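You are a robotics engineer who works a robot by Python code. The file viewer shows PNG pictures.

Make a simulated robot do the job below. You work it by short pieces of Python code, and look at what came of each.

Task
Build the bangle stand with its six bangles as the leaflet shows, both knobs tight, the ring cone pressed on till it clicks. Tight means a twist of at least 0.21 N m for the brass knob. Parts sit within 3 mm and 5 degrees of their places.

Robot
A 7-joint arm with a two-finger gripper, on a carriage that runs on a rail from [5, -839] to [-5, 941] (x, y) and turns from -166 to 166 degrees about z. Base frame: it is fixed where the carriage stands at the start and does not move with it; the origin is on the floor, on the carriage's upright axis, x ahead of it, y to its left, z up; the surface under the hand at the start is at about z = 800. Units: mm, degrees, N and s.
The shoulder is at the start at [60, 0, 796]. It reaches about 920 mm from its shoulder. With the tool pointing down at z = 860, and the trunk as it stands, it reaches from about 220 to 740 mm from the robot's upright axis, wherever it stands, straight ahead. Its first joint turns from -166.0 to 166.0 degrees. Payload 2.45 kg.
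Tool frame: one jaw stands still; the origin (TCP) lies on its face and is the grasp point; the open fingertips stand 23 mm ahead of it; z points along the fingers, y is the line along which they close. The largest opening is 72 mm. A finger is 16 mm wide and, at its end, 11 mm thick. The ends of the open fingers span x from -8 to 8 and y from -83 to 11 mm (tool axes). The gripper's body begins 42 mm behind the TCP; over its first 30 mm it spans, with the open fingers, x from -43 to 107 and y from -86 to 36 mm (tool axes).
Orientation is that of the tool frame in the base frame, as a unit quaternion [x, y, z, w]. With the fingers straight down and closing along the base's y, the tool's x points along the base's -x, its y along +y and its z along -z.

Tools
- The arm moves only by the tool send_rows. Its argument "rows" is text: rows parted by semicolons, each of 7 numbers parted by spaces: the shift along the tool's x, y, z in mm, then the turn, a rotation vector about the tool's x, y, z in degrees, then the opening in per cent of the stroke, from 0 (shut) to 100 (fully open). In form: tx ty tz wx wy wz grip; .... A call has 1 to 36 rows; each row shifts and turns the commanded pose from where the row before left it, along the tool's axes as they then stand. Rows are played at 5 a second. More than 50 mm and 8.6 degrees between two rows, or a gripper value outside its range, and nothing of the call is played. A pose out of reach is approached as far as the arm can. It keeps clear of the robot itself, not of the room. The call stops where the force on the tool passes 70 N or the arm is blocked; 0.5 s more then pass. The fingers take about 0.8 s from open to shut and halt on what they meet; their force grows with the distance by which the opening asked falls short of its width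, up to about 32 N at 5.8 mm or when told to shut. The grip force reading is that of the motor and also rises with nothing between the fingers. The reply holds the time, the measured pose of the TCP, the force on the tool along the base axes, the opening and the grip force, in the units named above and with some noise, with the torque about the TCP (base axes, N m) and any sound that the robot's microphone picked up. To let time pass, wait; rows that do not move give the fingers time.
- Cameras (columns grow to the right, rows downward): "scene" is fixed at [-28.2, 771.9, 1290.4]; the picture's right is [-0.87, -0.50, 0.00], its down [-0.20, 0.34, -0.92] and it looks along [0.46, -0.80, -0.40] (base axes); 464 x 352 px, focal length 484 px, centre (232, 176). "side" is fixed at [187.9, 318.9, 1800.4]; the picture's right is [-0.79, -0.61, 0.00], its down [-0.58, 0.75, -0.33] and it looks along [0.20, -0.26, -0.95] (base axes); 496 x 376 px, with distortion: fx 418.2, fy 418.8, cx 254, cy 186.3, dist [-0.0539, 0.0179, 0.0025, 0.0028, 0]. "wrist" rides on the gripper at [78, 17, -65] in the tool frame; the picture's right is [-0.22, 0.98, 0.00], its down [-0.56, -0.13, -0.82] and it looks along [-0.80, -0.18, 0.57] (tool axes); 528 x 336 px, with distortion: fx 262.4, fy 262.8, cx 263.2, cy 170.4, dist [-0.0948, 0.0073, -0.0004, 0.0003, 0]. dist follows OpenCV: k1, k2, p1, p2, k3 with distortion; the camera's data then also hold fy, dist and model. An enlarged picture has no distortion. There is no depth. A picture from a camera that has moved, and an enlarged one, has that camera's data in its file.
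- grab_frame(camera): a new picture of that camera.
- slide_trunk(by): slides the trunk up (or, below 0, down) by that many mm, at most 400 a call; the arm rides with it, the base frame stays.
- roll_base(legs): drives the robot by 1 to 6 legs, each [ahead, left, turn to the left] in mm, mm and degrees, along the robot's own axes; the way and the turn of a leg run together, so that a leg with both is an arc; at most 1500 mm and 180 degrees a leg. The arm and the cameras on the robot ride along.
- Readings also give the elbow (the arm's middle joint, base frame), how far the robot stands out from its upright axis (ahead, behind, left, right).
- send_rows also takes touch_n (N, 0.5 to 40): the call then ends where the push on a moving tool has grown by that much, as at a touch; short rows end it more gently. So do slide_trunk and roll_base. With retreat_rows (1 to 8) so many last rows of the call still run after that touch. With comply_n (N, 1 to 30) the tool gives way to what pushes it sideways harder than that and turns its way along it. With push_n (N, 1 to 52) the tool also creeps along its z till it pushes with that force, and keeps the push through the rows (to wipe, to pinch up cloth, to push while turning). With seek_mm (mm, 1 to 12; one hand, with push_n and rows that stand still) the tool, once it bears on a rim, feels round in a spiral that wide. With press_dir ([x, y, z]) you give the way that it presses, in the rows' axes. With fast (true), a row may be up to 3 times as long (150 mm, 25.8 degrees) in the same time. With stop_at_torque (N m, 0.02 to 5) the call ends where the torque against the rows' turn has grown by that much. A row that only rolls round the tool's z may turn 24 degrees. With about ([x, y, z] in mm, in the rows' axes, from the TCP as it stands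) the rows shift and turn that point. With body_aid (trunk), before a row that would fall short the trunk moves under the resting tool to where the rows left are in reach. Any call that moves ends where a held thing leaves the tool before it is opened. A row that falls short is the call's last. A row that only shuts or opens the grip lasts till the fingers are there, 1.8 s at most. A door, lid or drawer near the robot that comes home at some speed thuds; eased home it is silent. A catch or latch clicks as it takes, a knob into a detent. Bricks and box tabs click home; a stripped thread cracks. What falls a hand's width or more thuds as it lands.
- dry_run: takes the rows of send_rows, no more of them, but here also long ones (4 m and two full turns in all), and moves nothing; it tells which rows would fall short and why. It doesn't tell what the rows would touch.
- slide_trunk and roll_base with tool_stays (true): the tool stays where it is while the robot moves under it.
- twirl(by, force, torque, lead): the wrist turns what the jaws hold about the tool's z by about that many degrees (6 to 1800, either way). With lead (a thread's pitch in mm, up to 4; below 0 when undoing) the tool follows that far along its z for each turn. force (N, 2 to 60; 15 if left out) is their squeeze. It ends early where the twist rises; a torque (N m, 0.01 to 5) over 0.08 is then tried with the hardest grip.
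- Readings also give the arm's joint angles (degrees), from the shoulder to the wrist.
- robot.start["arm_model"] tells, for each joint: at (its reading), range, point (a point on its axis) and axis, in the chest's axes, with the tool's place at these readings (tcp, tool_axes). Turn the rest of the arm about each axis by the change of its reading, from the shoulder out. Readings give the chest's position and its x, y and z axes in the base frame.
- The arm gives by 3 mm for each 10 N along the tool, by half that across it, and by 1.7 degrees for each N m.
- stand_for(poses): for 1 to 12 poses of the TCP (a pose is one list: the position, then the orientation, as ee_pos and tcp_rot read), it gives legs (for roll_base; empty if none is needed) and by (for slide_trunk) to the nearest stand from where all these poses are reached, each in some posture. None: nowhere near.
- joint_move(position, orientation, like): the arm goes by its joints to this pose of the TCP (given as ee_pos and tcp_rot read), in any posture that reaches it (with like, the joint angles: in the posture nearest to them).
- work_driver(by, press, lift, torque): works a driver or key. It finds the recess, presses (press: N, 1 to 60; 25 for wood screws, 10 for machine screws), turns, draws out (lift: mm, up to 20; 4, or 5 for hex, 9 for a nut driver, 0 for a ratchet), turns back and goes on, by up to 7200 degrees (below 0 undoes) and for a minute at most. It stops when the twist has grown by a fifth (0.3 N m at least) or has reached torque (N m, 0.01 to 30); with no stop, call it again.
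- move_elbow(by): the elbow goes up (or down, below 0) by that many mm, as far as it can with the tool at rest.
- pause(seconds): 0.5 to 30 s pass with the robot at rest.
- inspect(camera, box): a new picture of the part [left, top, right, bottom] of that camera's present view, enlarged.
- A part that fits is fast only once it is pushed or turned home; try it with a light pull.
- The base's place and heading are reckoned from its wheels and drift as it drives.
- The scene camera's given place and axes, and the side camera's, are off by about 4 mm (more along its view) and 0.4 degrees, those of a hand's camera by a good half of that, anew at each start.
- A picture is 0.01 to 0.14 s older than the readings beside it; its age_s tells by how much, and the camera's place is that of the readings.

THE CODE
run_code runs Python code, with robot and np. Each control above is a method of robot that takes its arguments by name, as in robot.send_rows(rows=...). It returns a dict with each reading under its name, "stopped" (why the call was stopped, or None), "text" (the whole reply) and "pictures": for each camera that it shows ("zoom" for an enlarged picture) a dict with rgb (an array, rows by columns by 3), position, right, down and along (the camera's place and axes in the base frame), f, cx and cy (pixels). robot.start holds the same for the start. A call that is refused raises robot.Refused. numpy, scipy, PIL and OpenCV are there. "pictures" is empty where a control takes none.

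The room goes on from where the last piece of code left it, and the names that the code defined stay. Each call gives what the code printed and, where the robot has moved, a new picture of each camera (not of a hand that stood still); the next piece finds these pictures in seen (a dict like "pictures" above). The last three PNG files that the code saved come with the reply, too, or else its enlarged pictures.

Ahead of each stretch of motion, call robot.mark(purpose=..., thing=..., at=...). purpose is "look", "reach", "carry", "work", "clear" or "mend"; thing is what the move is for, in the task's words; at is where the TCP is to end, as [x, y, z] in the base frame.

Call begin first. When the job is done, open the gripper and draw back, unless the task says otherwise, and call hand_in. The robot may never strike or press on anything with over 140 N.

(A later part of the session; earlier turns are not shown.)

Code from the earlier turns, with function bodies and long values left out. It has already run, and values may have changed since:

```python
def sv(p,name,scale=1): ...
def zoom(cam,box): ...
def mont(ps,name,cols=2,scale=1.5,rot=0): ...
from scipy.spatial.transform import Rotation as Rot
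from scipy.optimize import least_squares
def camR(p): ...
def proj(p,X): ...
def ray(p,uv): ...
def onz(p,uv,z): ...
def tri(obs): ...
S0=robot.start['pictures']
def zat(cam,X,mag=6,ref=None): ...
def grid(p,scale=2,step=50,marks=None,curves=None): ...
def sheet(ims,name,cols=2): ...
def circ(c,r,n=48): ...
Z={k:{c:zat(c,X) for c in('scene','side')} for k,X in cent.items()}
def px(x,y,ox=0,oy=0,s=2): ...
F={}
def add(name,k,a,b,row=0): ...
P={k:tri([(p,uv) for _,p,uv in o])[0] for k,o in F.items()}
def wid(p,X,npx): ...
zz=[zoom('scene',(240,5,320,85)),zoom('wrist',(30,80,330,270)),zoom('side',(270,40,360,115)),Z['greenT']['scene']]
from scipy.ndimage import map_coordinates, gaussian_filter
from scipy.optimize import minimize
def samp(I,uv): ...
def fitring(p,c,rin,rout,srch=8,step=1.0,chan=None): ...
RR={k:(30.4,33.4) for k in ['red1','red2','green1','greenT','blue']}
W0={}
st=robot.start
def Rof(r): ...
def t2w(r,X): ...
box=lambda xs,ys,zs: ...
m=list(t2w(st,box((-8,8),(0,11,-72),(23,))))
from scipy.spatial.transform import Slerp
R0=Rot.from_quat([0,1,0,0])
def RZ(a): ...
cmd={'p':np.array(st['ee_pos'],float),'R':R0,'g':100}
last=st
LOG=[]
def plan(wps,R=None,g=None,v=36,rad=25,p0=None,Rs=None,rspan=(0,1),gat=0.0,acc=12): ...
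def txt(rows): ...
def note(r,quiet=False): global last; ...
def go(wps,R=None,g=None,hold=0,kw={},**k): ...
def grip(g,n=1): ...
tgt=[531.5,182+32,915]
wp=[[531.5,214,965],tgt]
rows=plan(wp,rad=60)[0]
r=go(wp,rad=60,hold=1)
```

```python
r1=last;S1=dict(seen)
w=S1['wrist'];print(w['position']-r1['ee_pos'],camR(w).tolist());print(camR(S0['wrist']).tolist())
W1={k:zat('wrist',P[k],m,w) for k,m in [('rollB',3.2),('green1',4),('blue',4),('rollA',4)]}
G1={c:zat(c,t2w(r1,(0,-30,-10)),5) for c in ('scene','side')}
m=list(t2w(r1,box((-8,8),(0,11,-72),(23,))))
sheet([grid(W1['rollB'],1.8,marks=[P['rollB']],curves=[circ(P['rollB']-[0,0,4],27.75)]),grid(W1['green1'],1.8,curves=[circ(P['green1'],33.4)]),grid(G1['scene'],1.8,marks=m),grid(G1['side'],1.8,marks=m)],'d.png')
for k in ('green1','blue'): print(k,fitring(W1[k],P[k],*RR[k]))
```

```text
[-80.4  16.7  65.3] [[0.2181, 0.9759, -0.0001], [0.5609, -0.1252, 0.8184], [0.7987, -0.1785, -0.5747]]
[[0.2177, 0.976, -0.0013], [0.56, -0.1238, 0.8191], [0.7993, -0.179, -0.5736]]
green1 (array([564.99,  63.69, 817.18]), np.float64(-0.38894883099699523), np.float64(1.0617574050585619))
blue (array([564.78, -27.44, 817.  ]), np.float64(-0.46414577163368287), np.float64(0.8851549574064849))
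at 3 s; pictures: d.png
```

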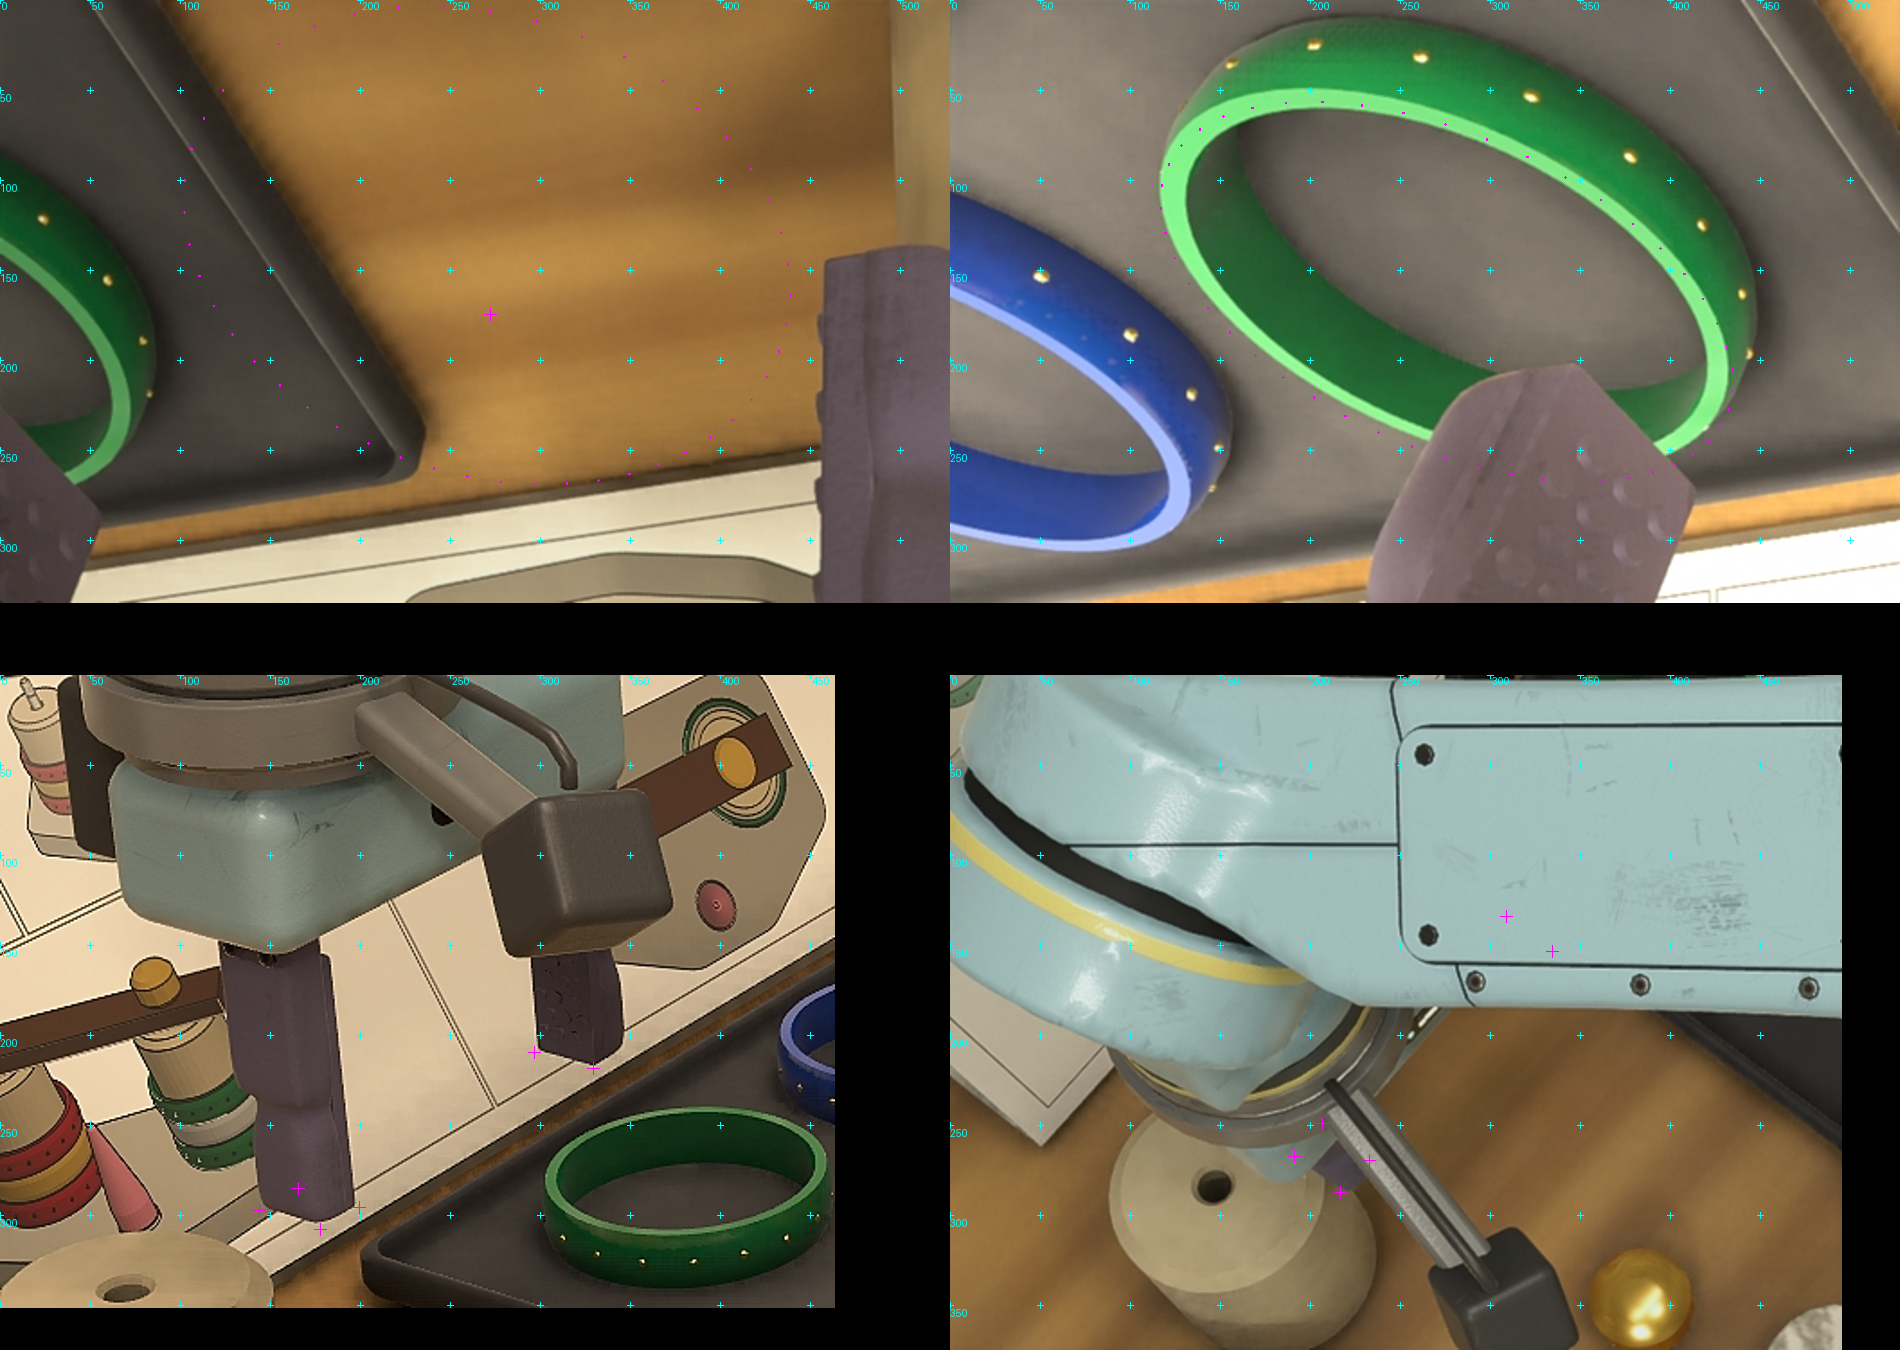

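```python
def frames(): return {c:robot.grab_frame(camera=c)['pictures'][c] for c in('scene','side','wrist')}
S1b=frames()
sheet([grid(S[c],1.6,step=0) for c in('scene','side','wrist') for S in (S1,S1b)],'d.png')
```

```text
at 3 s; pictures: d.png
```

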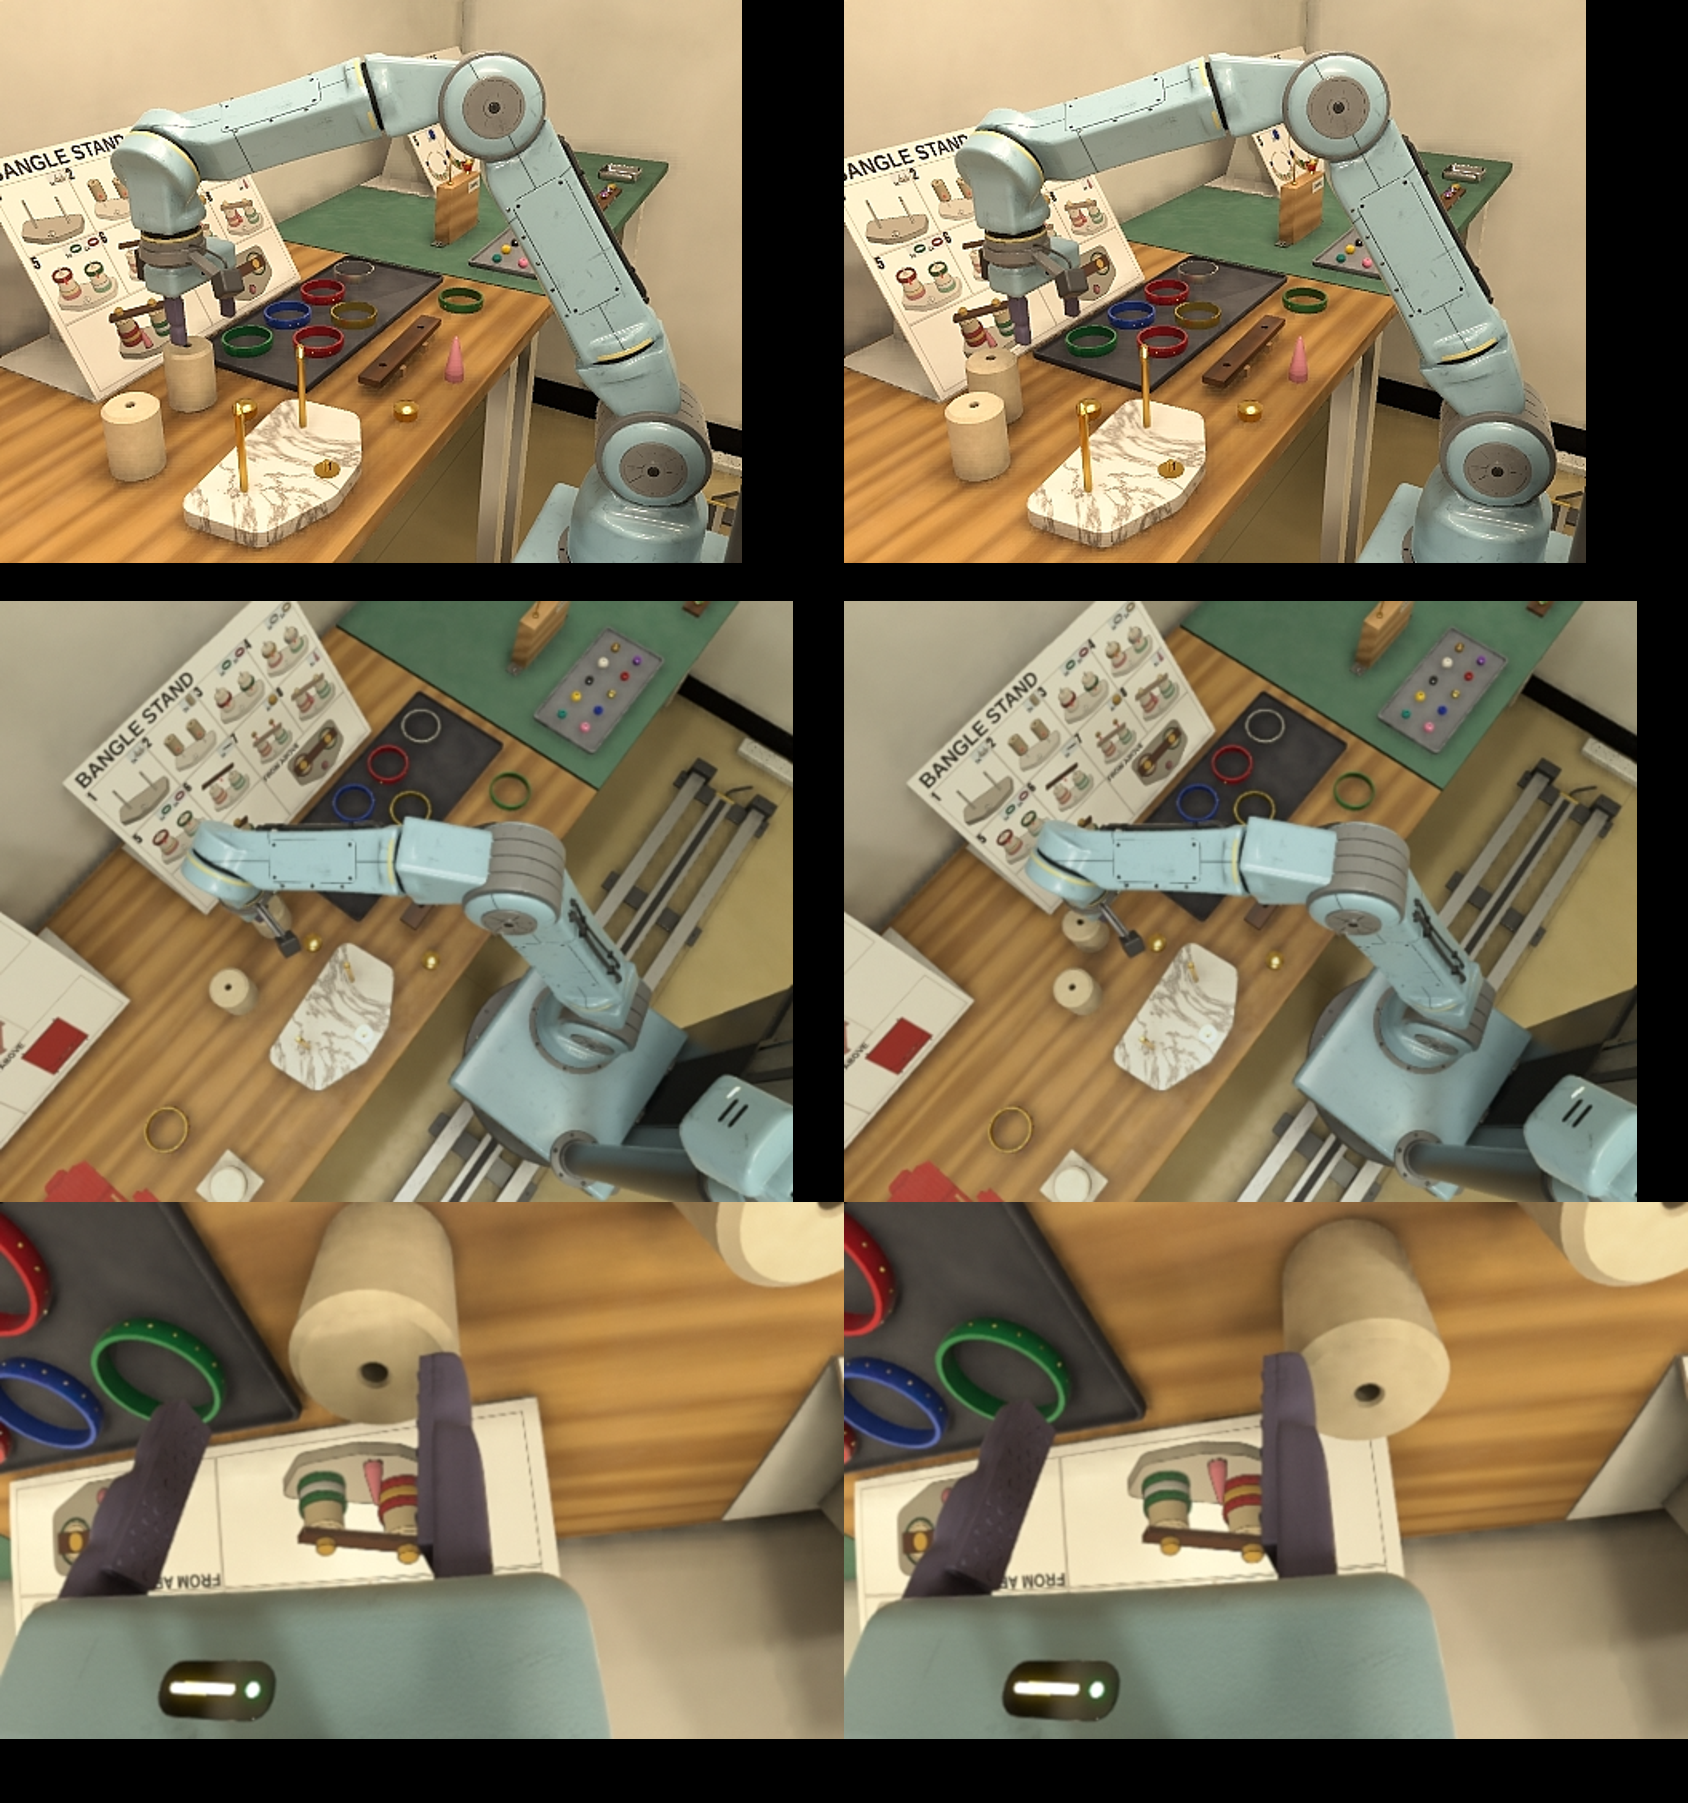

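```python
X,e=tri([(S1b['scene'],px(991,358,844,0,1.6)),(S1b['side'],px(1080,922,844,601,1.6)),(S1b['wrist'],px(1369,1392,844,1202,1.6))]);print(X,e)
P['rollB2']=X
Z['rollB2']={c:zat(c,X) for c in('scene','side')};W1['rollB2']=zat('wrist',X,3.5,S1b['wrist'])
W1['leaf']=zat('wrist',(636,258,804),5,S1b['wrist'])
sheet([grid(Z['rollB2']['scene'],1.8),grid(Z['rollB2']['side'],1.8),grid(W1['rollB2'],1.8),grid(W1['rollA'],1.8)],'d.png')
```

```text
[558.93 244.92 874.5 ] [1.946918820996211, 0.6769724724235464, 1.9153177524293183]
at 3 s; pictures: d.png
```

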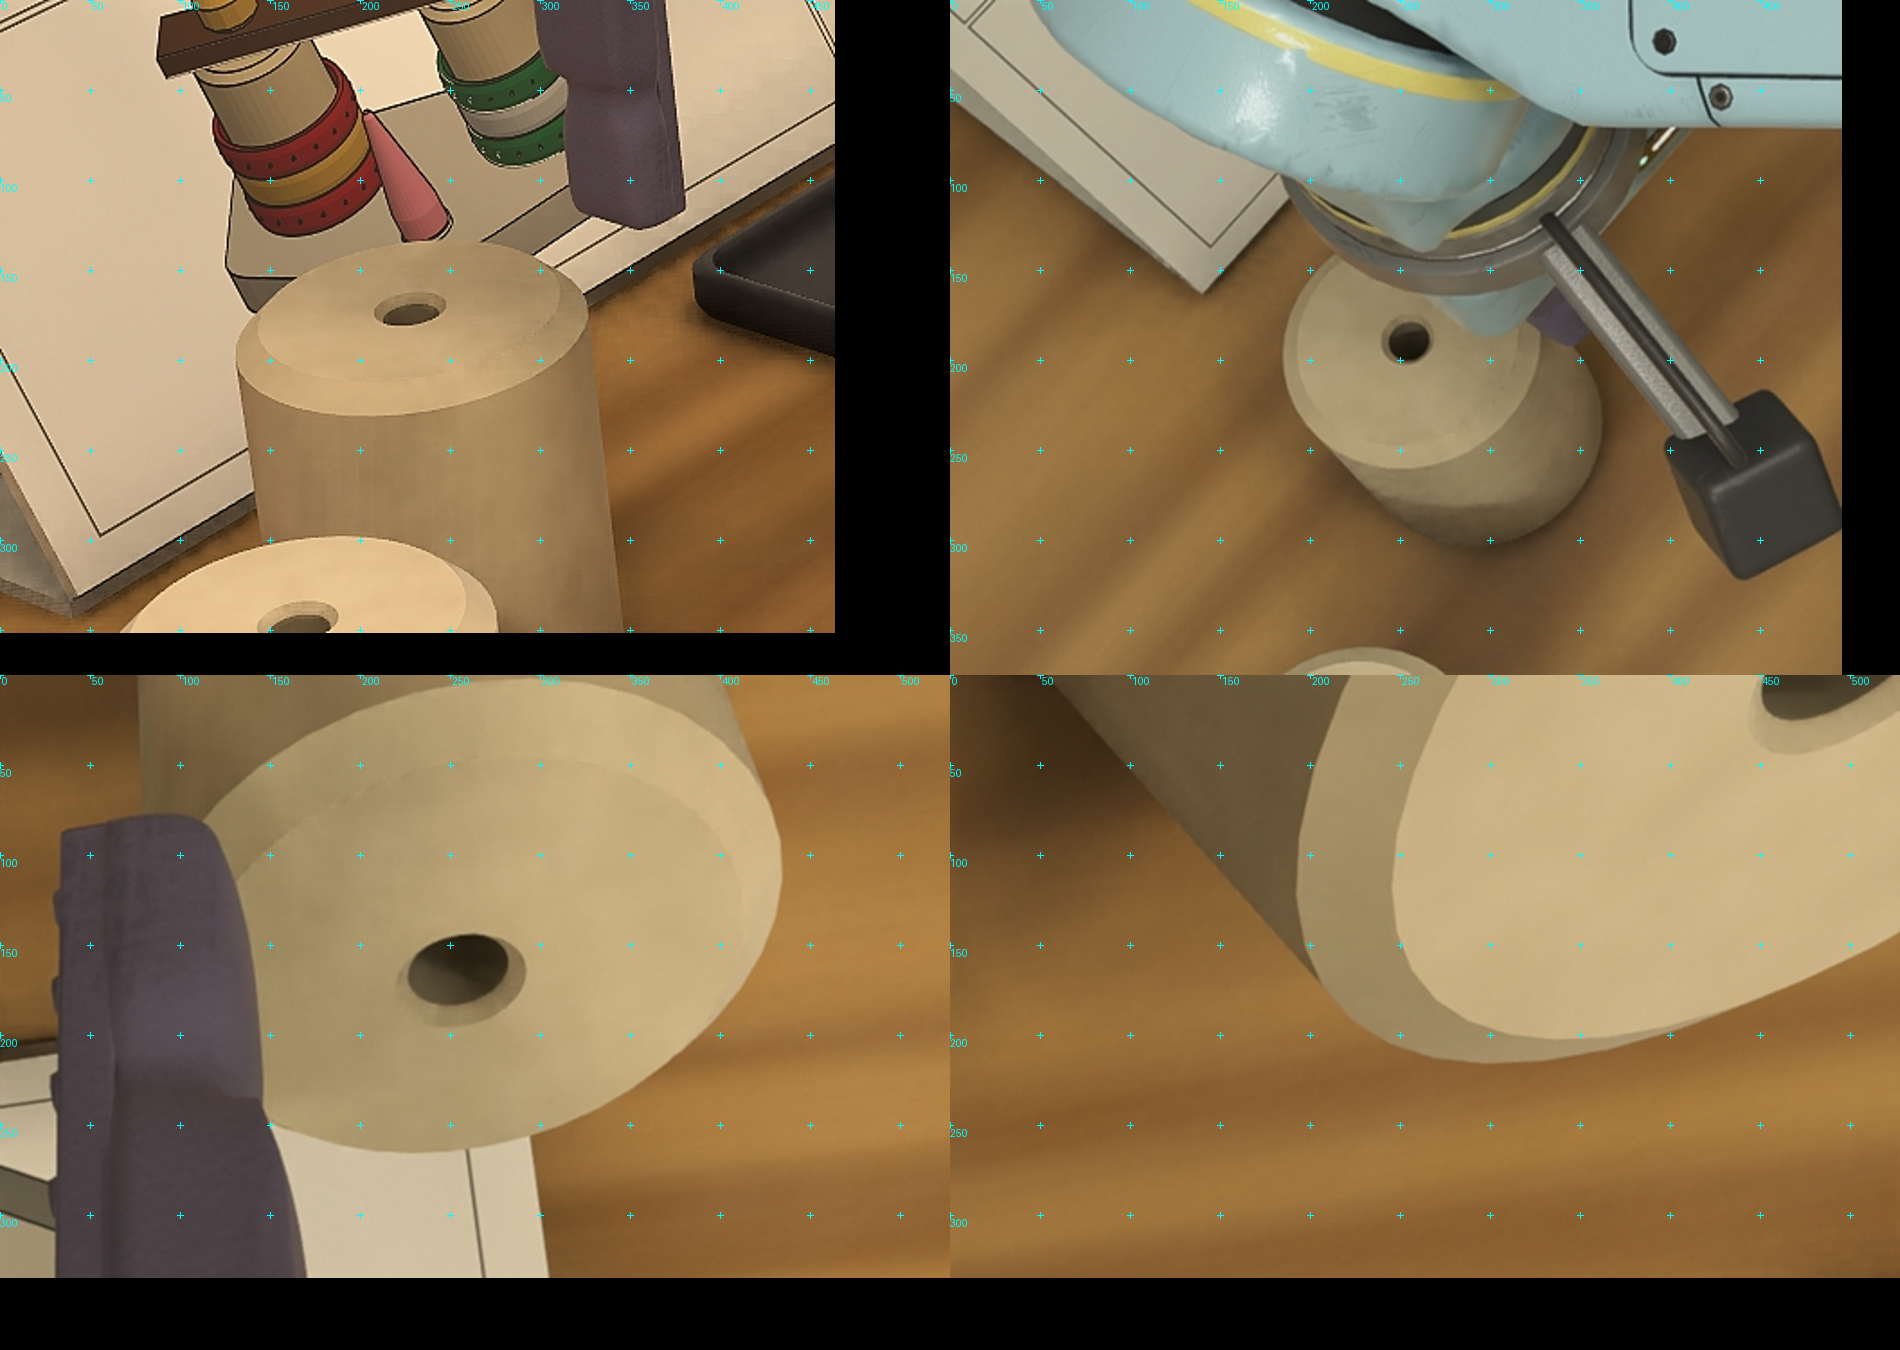

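```python
CAMT=np.array([78.07,17.45,-65.]);a_=np.radians(12.6);b_=np.radians(35)
al=np.array([-np.cos(a_)*np.cos(b_),-np.sin(a_)*np.cos(b_),np.sin(b_)]);ri=np.array([-np.sin(a_),np.cos(a_),0]);CAMR=np.array([ri,np.cross(al,ri),al])
def toolpose(w):
    R=Rot.from_matrix(camR(w).T@CAMR);return w['position']-R.apply(CAMT),R
POSE={'w0':toolpose(S0['wrist']),'w1':toolpose(S1b['wrist'])};print({k:(v[0],(v[1]*R0.inv()).as_rotvec(degrees=True)) for k,v in POSE.items()})
q=lambda x,y,ox=0,oy=0:px(x,y,ox,oy,1.8)
F['rollB2']=[('scene',Z['rollB2']['scene'],q(410,308.5)),('side',Z['rollB2']['side'],q(1407,340,950)),('w1',W1['rollB2'],q(461,980,0,675))]
F['rollB']=F['rollB'][:2]+[('w0',W0['rollB'],q(547.5,326))]
F['leafL']=[('scene',Z['rollB2']['scene'],q(100,535)),('side',Z['rollB2']['side'],q(1211,246,950)),('w0',W0['rollB'],q(524,495))]
F['leafR']=[('scene',Z['red2']['scene'],px(257,986,0,750)),('side',Z['red2']['side'],px(1344,879,992,750)),('w0',W0['f1'],q(1185,322,950))]
add('greenT','greenT',(458,338),(1506,363))
for k in('green1','blue'): F[k]=F[k][:3]+[('w1',W1[k],proj(W1[k],fitring(W1[k],P[k],*RR[k])[0])[0])]
TP={'fx':((8,.5,23),.4),'m+':((8,-72.5,23),.4),'m-':((-8,-72.5,23),.4),'led':((20,-22,-62),20)}
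TO=[('fx','w0','w0',W0['f1'],q(1257,158,950)),('m+','w0','w0',W0['f2'],q(444,749,0,603)),('m-','w0','w0',W0['f2'],q(616,930,0,603)),('led','w0','w0',W0['led'],q(1600,889,950,603)),
('m-','w0','scene',zz[0],px(438,580)),('m+','w0','scene',zz[0],px(502,586)),('led','w0','scene',zz[0],px(475,254)),
('m-','w1','scene',G1['scene'],q(537,1049,0,675)),('m+','w1','scene',G1['scene'],q(595,1064,0,675)),('led','w1','side',Z['rollB2']['side'],q(1643,160,950))]
CAL={}
def corr(cam,p,C=None):
    C=CAL if C is None else C;o=dict(p)
    if cam in('scene','side'):
        d=C[cam];M=Rot.from_rotvec(np.radians(d[3:])).as_matrix();o['position']=p['position']+d[:3];A=camR(p)@M.T
    else:
        t,R=toolpose(p);d=C.get(cam,np.zeros(6));t=t+d[:3];R=Rot.from_rotvec(np.radians(d[3:]))*R
        h=C['he'];o['position']=t+R.apply(CAMT+h[:3]);A=CAMR@(R*Rot.from_rotvec(np.radians(h[3:]))).as_matrix().T
    o['right'],o['down'],o['along']=A;return o
SAMEZ=[['red1','red2','green1','blue','gold','silver'],['rollA','rollB','rollB2'],['postL_top','postR_top'],['barL','barR']]
def BA(verbose=True):
    global CAL
    cs=['scene','side','he']+list(POSE);ks=list(F);ts=list(TP)
    x0=np.concatenate([CAL.get(c,np.zeros(6)) for c in cs]+[P[k] if k in P else tri([(p,uv) for _,p,uv in F[k]])[0] for k in ks]+[np.array(TP[k][0],float) for k in ts])
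    def un(x):
        n=6*len(cs);return {c:x[6*i:6*i+6] for i,c in enumerate(cs)},{k:x[n+3*i:n+3*i+3] for i,k in enumerate(ks+ts)}
    dirs={}
    def prep(c,p,uv):
        if c in('scene','side'): return p['position'],ray(p,uv)
        t,R=toolpose(p);return None,R.inv().apply(ray(p,uv))
    OB=[(k,None,c,*prep(c,p,uv)) for k in ks for c,p,uv in F[k]]+[(k,w,c,*prep(c,p,uv)) for k,w,c,p,uv in TO]
    PM={w:POSE[w][1].as_matrix() for w in POSE}
    def res(x,show=False):
        C,X=un(x);out=[];M=dict(zip(cs,Rot.from_rotvec(np.radians([C[c][3:] for c in cs])).as_matrix()))
        for k,w,c,o,d in OB:
            Y=X[k] if w is None else POSE[w][0]+C[w][:3]+M[w]@PM[w]@X[k]
            if o is not None: o2=o+C[c][:3];d2=M[c]@d
            else: A=M[c]@PM[c];o2=POSE[c][0]+C[c][:3]+A@(CAMT+C['he'][:3]);d2=A@M['he']@d
            v=Y-o2;e=v-d2*(v@d2);out.append(e/(0.3 if w and o is not None else .15))
            if show and np.linalg.norm(e)>.3: print('  res',k,w,c,e)
        for c in cs:
            s=(4,.4) if c in('scene','side') else (2,.25) if c=='he' else (.6,.12)
            out+=[C[c][:3]/s[0],C[c][3:]/s[1]]
        for k in ts: out.append((X[k]-TP[k][0])/TP[k][1])
        for g in SAMEZ:
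            z=np.array([X[k][2] for k in g]);out.append((z-z.mean())/.25)
        for s in 'LR': out.append((X['post%s_top'%s]-X['post%s_bot'%s])[:2]/.3)
        return np.concatenate(out)
    o=least_squares(res,x0,loss='soft_l1',f_scale=2.5);C,X=un(o.x);res(o.x,True)
    CAL=C;P.update({k:X[k] for k in ks})
    if verbose:
        for c in cs: print(c,C[c])
        for k in ks+ts: print(k,X[k],end='; ')
    print('cost',o.cost)
BA()
```

```text
{'w0': (array([ 383.56,  -77.29, 1117.4 ]), array([-0.07,  0.02,  0.03])), 'w1': (array([530.01, 214.94, 913.03]), array([ 0.01,  0.05, -0.02]))}
  res m+ w0 scene [0.46 0.17 0.14]
scene [-1.3   0.75 -1.06 -0.13  0.03 -0.08]
side [-0.56  0.17 -0.84  0.02 -0.09 -0.04]
he [ 0.01 -0.36 -0.64  0.27 -0.03 -0.22]
w0 [-0.04  0.1  -0.14  0.    0.   -0.01]
w1 [ 0.08 -0.12  0.18 -0.04 -0.    0.04]
postR_top [381.6 201.  917.3]; postR_bot [381.46 201.14 819.85]; postL_bot [369.06 316.61 819.78]; peg_top [317.78 252.39 831.43]; peg_disc [317.81 252.46 821.76]; rollA [503.1  322.37 875.14]; rollB [532.18 181.29 875.11]; cone [296.13  -4.4  858.19]; barL [370.77  44.85 821.96]; barR [376.65 -71.27 821.89]; barc1 [383.5   82.57 821.87]; barc2 [354.36  80.55 821.44]; barc3 [ 393.4  -107.35  821.47]; barc4 [ 363.55 -108.8   821.35]; postL_top [369.11 316.56 917.25]; red1 [484.71  15.29 817.97]; gold [485.15 -76.9  817.96]; silver [ 568.04 -214.8   817.95]; green1 [566.63  61.79 817.92]; red2 [ 567.58 -122.62  817.93]; greenT [ 376.97 -208.23  813.6 ]; blue [567.1  -30.43 817.93]; rollB2 [558.14 244.31 875.25]; leafL [635.61 250.25 811.83]; leafR [ 637.76 -152.24  811.56]; fx [ 7.8   0.76 22.89]; m+ [  8.02 -72.48  22.93]; m- [ -7.84 -72.78  23.18]; led [ 22.49 -18.71 -58.48]; cost 13.63755339396896
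at 3 s; pictures: none, as the robot has not moved
```

```python
def now(anchor=True):
    w=robot.grab_frame(camera='wrist')['pictures']['wrist'];t,R=toolpose(w)
    print('  true tcp',t,'true-cmd',t-cmd['p'],(R*cmd['R'].inv()).as_rotvec(degrees=True))
    if anchor: cmd['p']=t.copy()
    return w,t,R
def zc(cam,X,mag=6,w=None):
    return corr(cam,zat(cam,X,mag,w))
w,t,R=now()
c=P['rollB2']
robot.mark(purpose='reach',thing='first roll',at=[c[0],c[1]+28.2,864])
r=go([[c[0],c[1]+33,910],[c[0],c[1]+31,875],[c[0],c[1]+28.3,864]],rad=[14,5],v=22,acc=8,hold=2)
w,t,R=now()
zw=zc('wrist',c,2.2,w);zs=zc('scene',c,5)
cv=[circ(c-[0,0,4],27.75),circ(c,5.75,24),circ(c,24.5)]
sheet([grid(zw,1.8,curves=cv,step=0),grid(zs,1.8,curves=cv,step=0)],'d.png')
```

```text
true tcp [530.01 214.94 913.03] true-cmd [-1.49  0.94 -1.97] [ 0.01  0.05 -0.02]
t: 5.3 | ee_pos: [558.2, 273.3, 897.4] | tcp_rot: [0.001, 1.0, 0.015, 0.01] | contact_force: [2.8, 3.7, 68.7] | mean force: [2.01, 3.27, 68.61] | torque: [0.46, 0.22, -0.1] | gripper_width: 72.0 | gripper_force: 0.0 | joint angles: [-19.1, 31.9, 15.7, 73.7, -33.4, 87.9, 8.8] | joints allow a turn about the tool's z of: [260.0, -200.0]
  meas-cmd [ 0.06  0.69 33.4 ] [ 1.72 -1.15 -0.11] stopped None
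  true tcp [558.05 272.95 898.28] true-cmd [-0.09  0.34 34.28] [ 1.7  -1.14 -0.01]
at 5 s; pictures: scene, wrist, side, d.png
```

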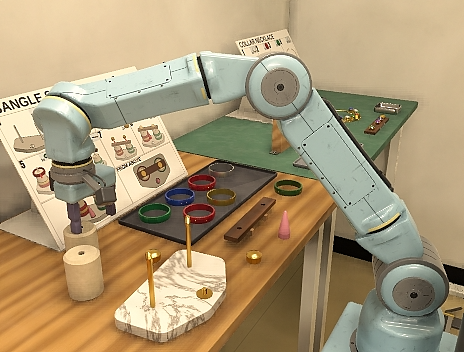

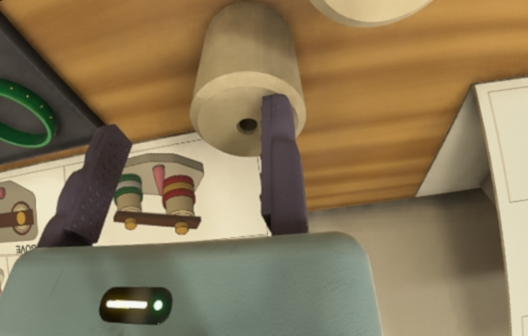

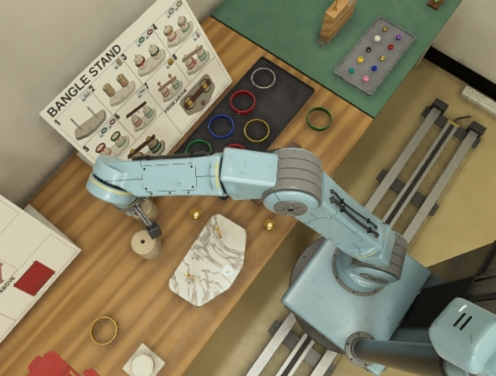

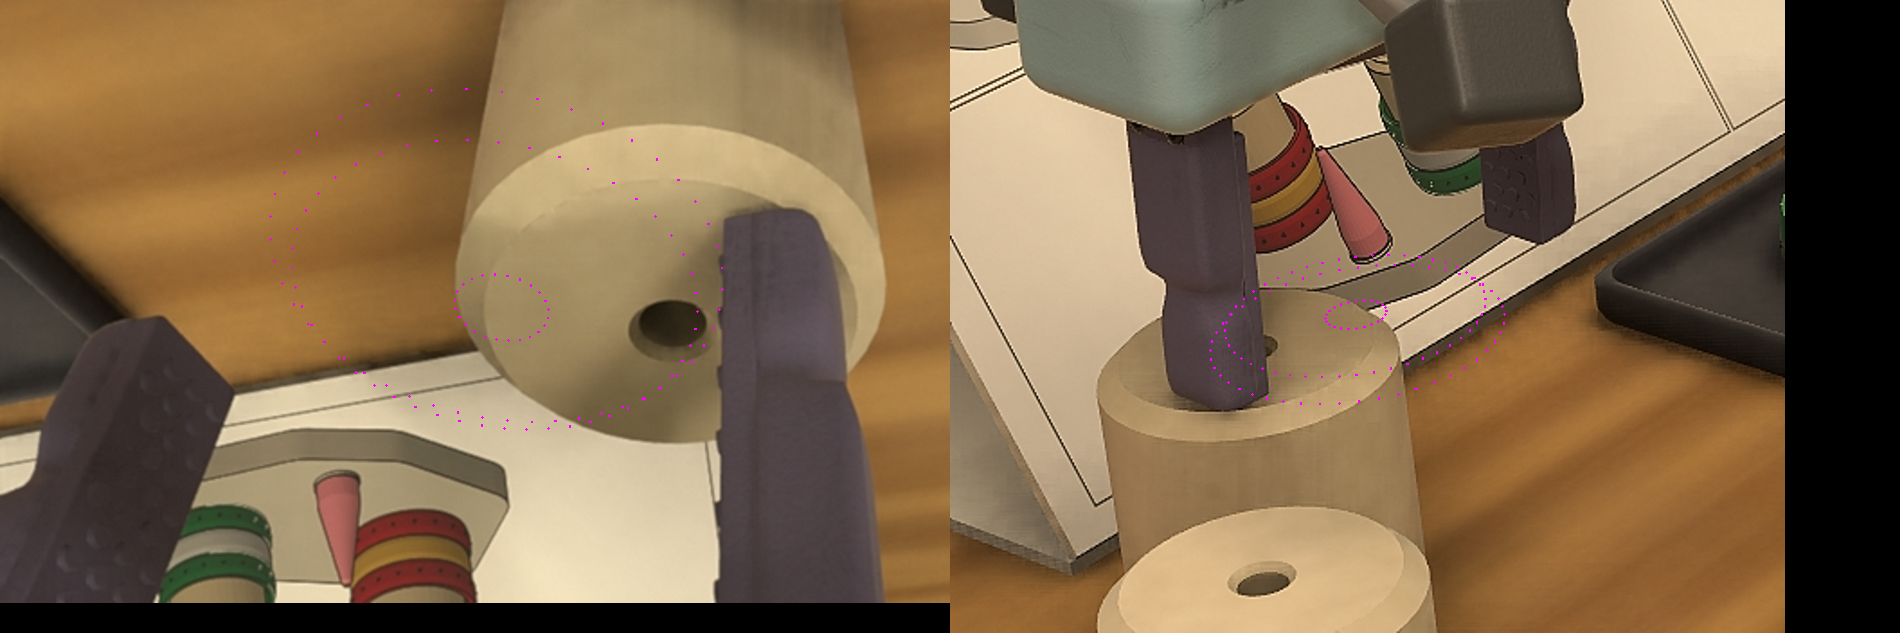

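```python
c=onz(zw,q(672,331),875.2);print(c)
cmd['p']=np.array([558.1,272.6,864.])
robot.mark(purpose='mend',thing='first roll',at=[c[0],c[1]+33,910])
r=go([[558.1,272.6,914],[c[0],c[1]+33,910]],rad=8,v=22,acc=10,hold=2)
w,t,R=now()
zw=zc('wrist',c,2.2,w);zs=zc('scene',c,5)
cv=[circ(c-[0,0,4],27.75),circ(c,5.75,24),circ(c,24.5)]
sheet([grid(zw,1.8,curves=cv,step=0),grid(zs,1.8,curves=cv,step=0)],'d.png')
```

```text
[567.17 263.88 875.2 ]
t: 6.8 | ee_pos: [567.0, 297.6, 910.4] | tcp_rot: [-0.001, 1.0, 0.001, 0.0] | contact_force: [-0.6, -0.4, 0.5] | mean force: [-0.25, 0.34, 0.25] | torque: [-0.03, -0.06, 0.02] | gripper_width: 72.0 | gripper_force: 0.1 | joint angles: [-22.6, 35.2, 14.4, 64.8, -37.9, 97.1, 6.3] | joints allow a turn about the tool's z of: [250.0, -190.0]
  meas-cmd [-0.17  0.72  0.4 ] [0.11 0.   0.11] stopped None
  true tcp [567.99 295.48 910.88] true-cmd [ 0.82 -1.41  0.88] [-0.12 -0.03 -0.02]
at 7 s; pictures: scene, wrist, side, d.png
```

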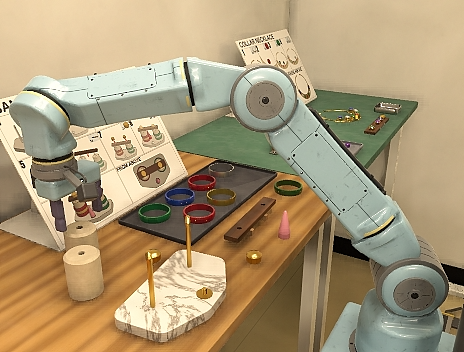

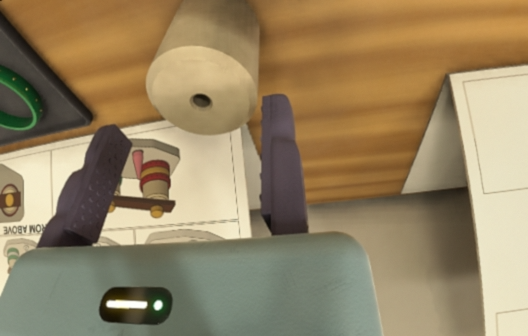

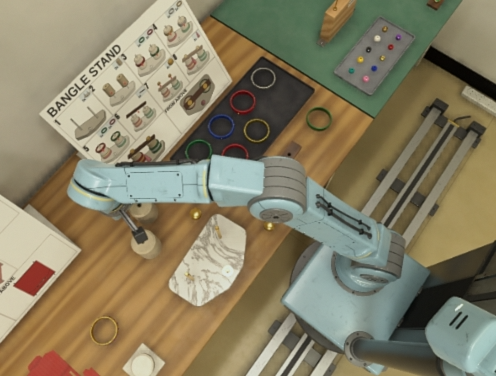

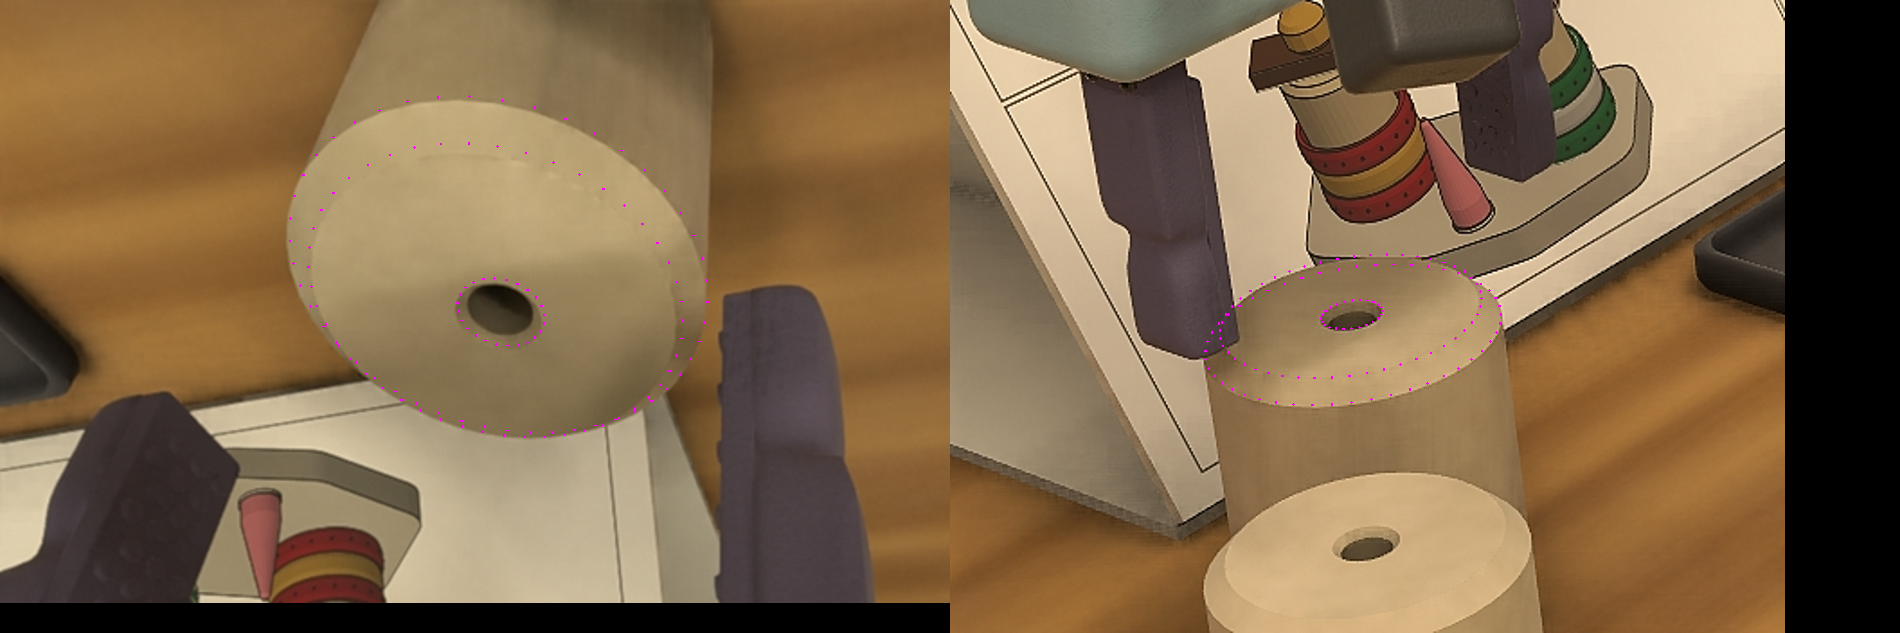

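```python
c=np.array([567.35,263.8,875.2])
robot.mark(purpose='reach',thing='first roll',at=[c[0],c[1]+28.3,864])
r=go([[c[0],c[1]+30.5,880],[c[0],c[1]+28.4,864]],rad=5,v=14,acc=7,hold=2,kw=dict(touch_n=8))
w,t,R=now()
zw=zc('wrist',c-[0,0,8],1.8,w);zs=zc('scene',c,5)
cv=[circ(c-[0,0,4],27.75),circ(c,5.75,24),circ(c,24.)]
sheet([grid(zw,1.8,curves=cv,step=0),grid(zs,1.8,curves=cv,step=0)],'d.png')
```

```text
t: 9.2 | ee_pos: [567.3, 292.5, 864.7] | tcp_rot: [0.0, 1.0, 0.001, 0.0] | contact_force: [0.3, 0.0, 0.0] | mean force: [0.25, -0.32, -0.26] | torque: [0.04, 0.0, 0.0] | gripper_width: 72.0 | gripper_force: 0.1 | joint angles: [-21.5, 35.8, 14.7, 72.2, -34.3, 86.9, 10.9] | joints allow a turn about the tool's z of: [260.0, -200.0]
  meas-cmd [-0.05  0.3   0.7 ] [0.11 0.   0.  ] stopped None
  true tcp [567.58 291.73 863.32] true-cmd [ 0.23 -0.47 -0.68] [-0.06  0.07 -0.04]
at 9 s; pictures: scene, wrist, side, d.png
```

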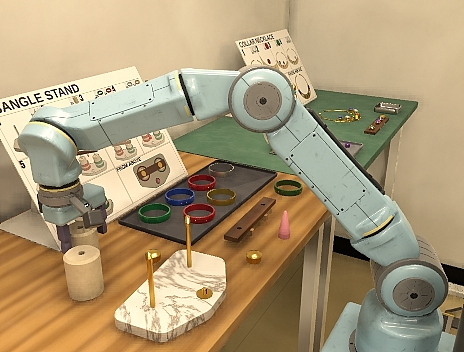

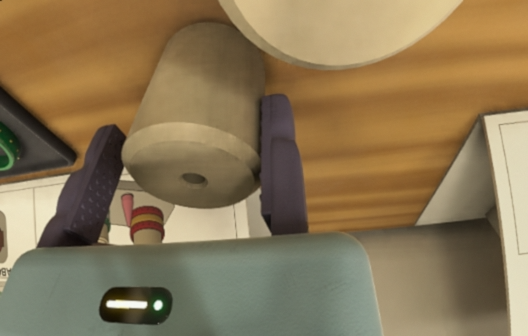

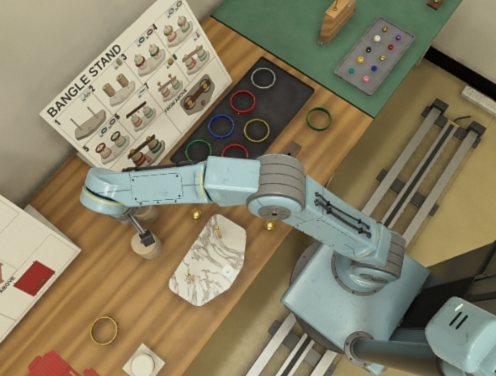

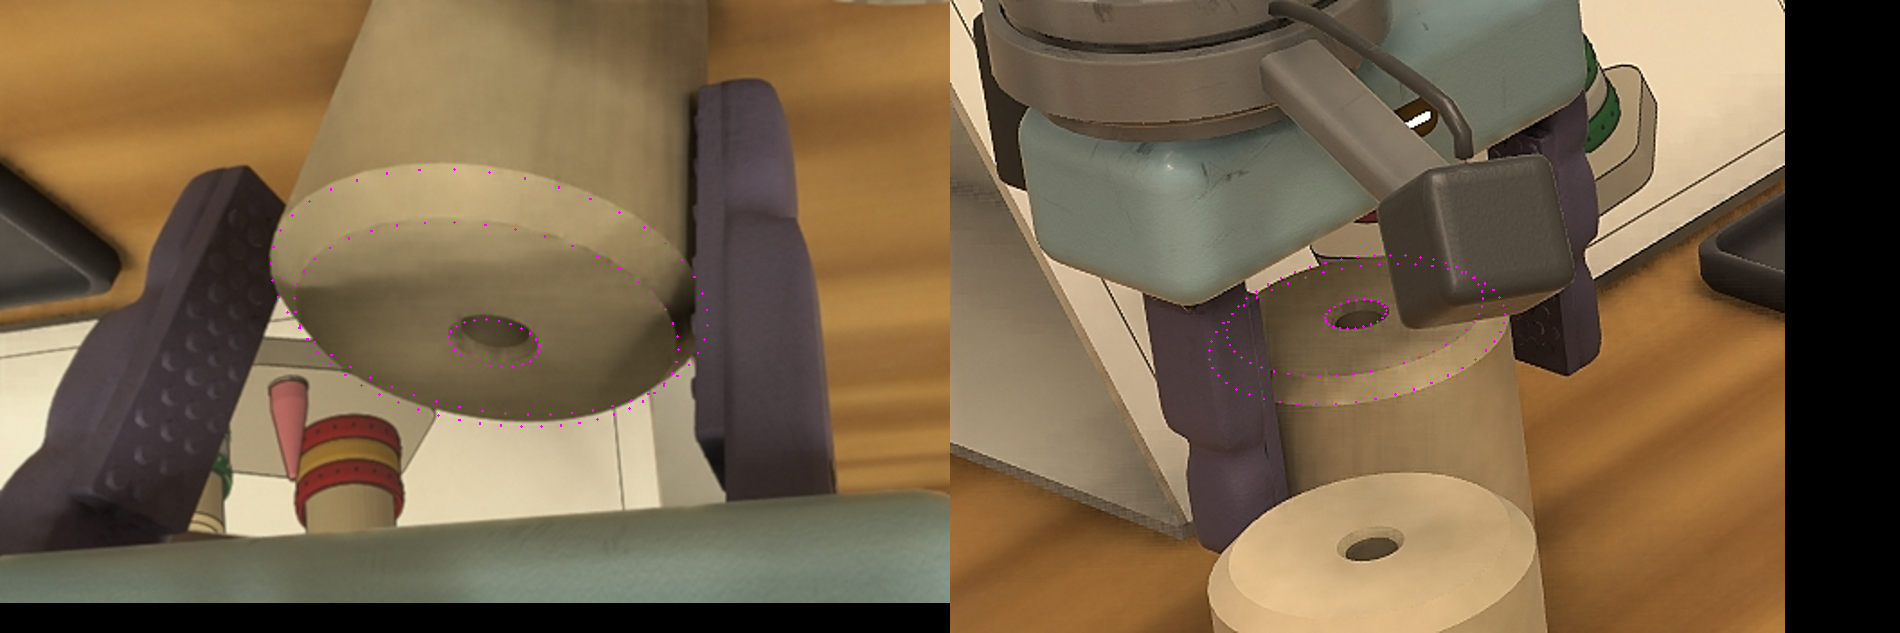

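```python
r=grip(66)
pr=P['postR_top'];tg=[pr[0],pr[1]+27.6,988]
robot.mark(purpose='carry',thing='first roll',at=[tg[0],tg[1],883])
r=go([[567.5,291.7,995],[tg[0],tg[1],1002],tg],rad=[60,12],hold=2)
w,t,R=now()
cin=np.array([0,-27.7,-11.9]);c=t+R.apply(cin)
zw=zc('wrist',c-[0,0,8],1.8,w);zs=zc('scene',pr+[0,0,25],5);zd=zc('side',pr,6);zl=zc('wrist',P['postL_top'],3,w)
cv=[circ(c-[0,0,4],27.75),circ(c,5.75,24),circ(c,24.),circ(c-[0,0,72],27.75),circ(pr,3,12),circ(P['postL_top'],3,12)]
sheet([grid(z,1.8,curves=cv,step=0) for z in (zw,zs,zd,zl)],'d.png')
```

```text
t: 10.4 | ee_pos: [567.3, 292.3, 864.9] | tcp_rot: [0.0, 1.0, 0.001, 0.0] | contact_force: [1.0, -0.4, -0.5] | mean force: [-0.1, -0.03, 0.15] | torque: [-0.01, -0.01, 0.02] | gripper_width: 54.7 | gripper_force: 31.2 | joint angles: [-21.5, 35.8, 14.7, 72.2, -34.3, 87.0, 10.8] | joints allow a turn about the tool's z of: [260.0, -200.0]
  meas-cmd [-0.28  0.57  1.58] [0.11 0.   0.  ] stopped None
t: 13.1 | ee_pos: [382.9, 228.2, 988.0] | tcp_rot: [0.0, 1.0, 0.001, 0.0] | contact_force: [0.4, -0.4, -1.1] | mean force: [-0.39, 0.02, -0.84] | torque: [0.05, -0.02, 0.03] | gripper_width: 54.7 | gripper_force: 31.7 | joint angles: [-21.8, 4.7, 14.6, 96.9, -29.3, 93.9, 8.5] | joints allow a turn about the tool's z of: [160.0, -180.0]
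  meas-cmd [ 1.3 -0.4  0. ] [0.11 0.   0.  ] stopped None
  true tcp [382.79 228.69 988.64] true-cmd [1.19 0.08 0.64] [-0.04  0.05 -0.09]
at 13 s; pictures: scene, wrist, side, d.png
```

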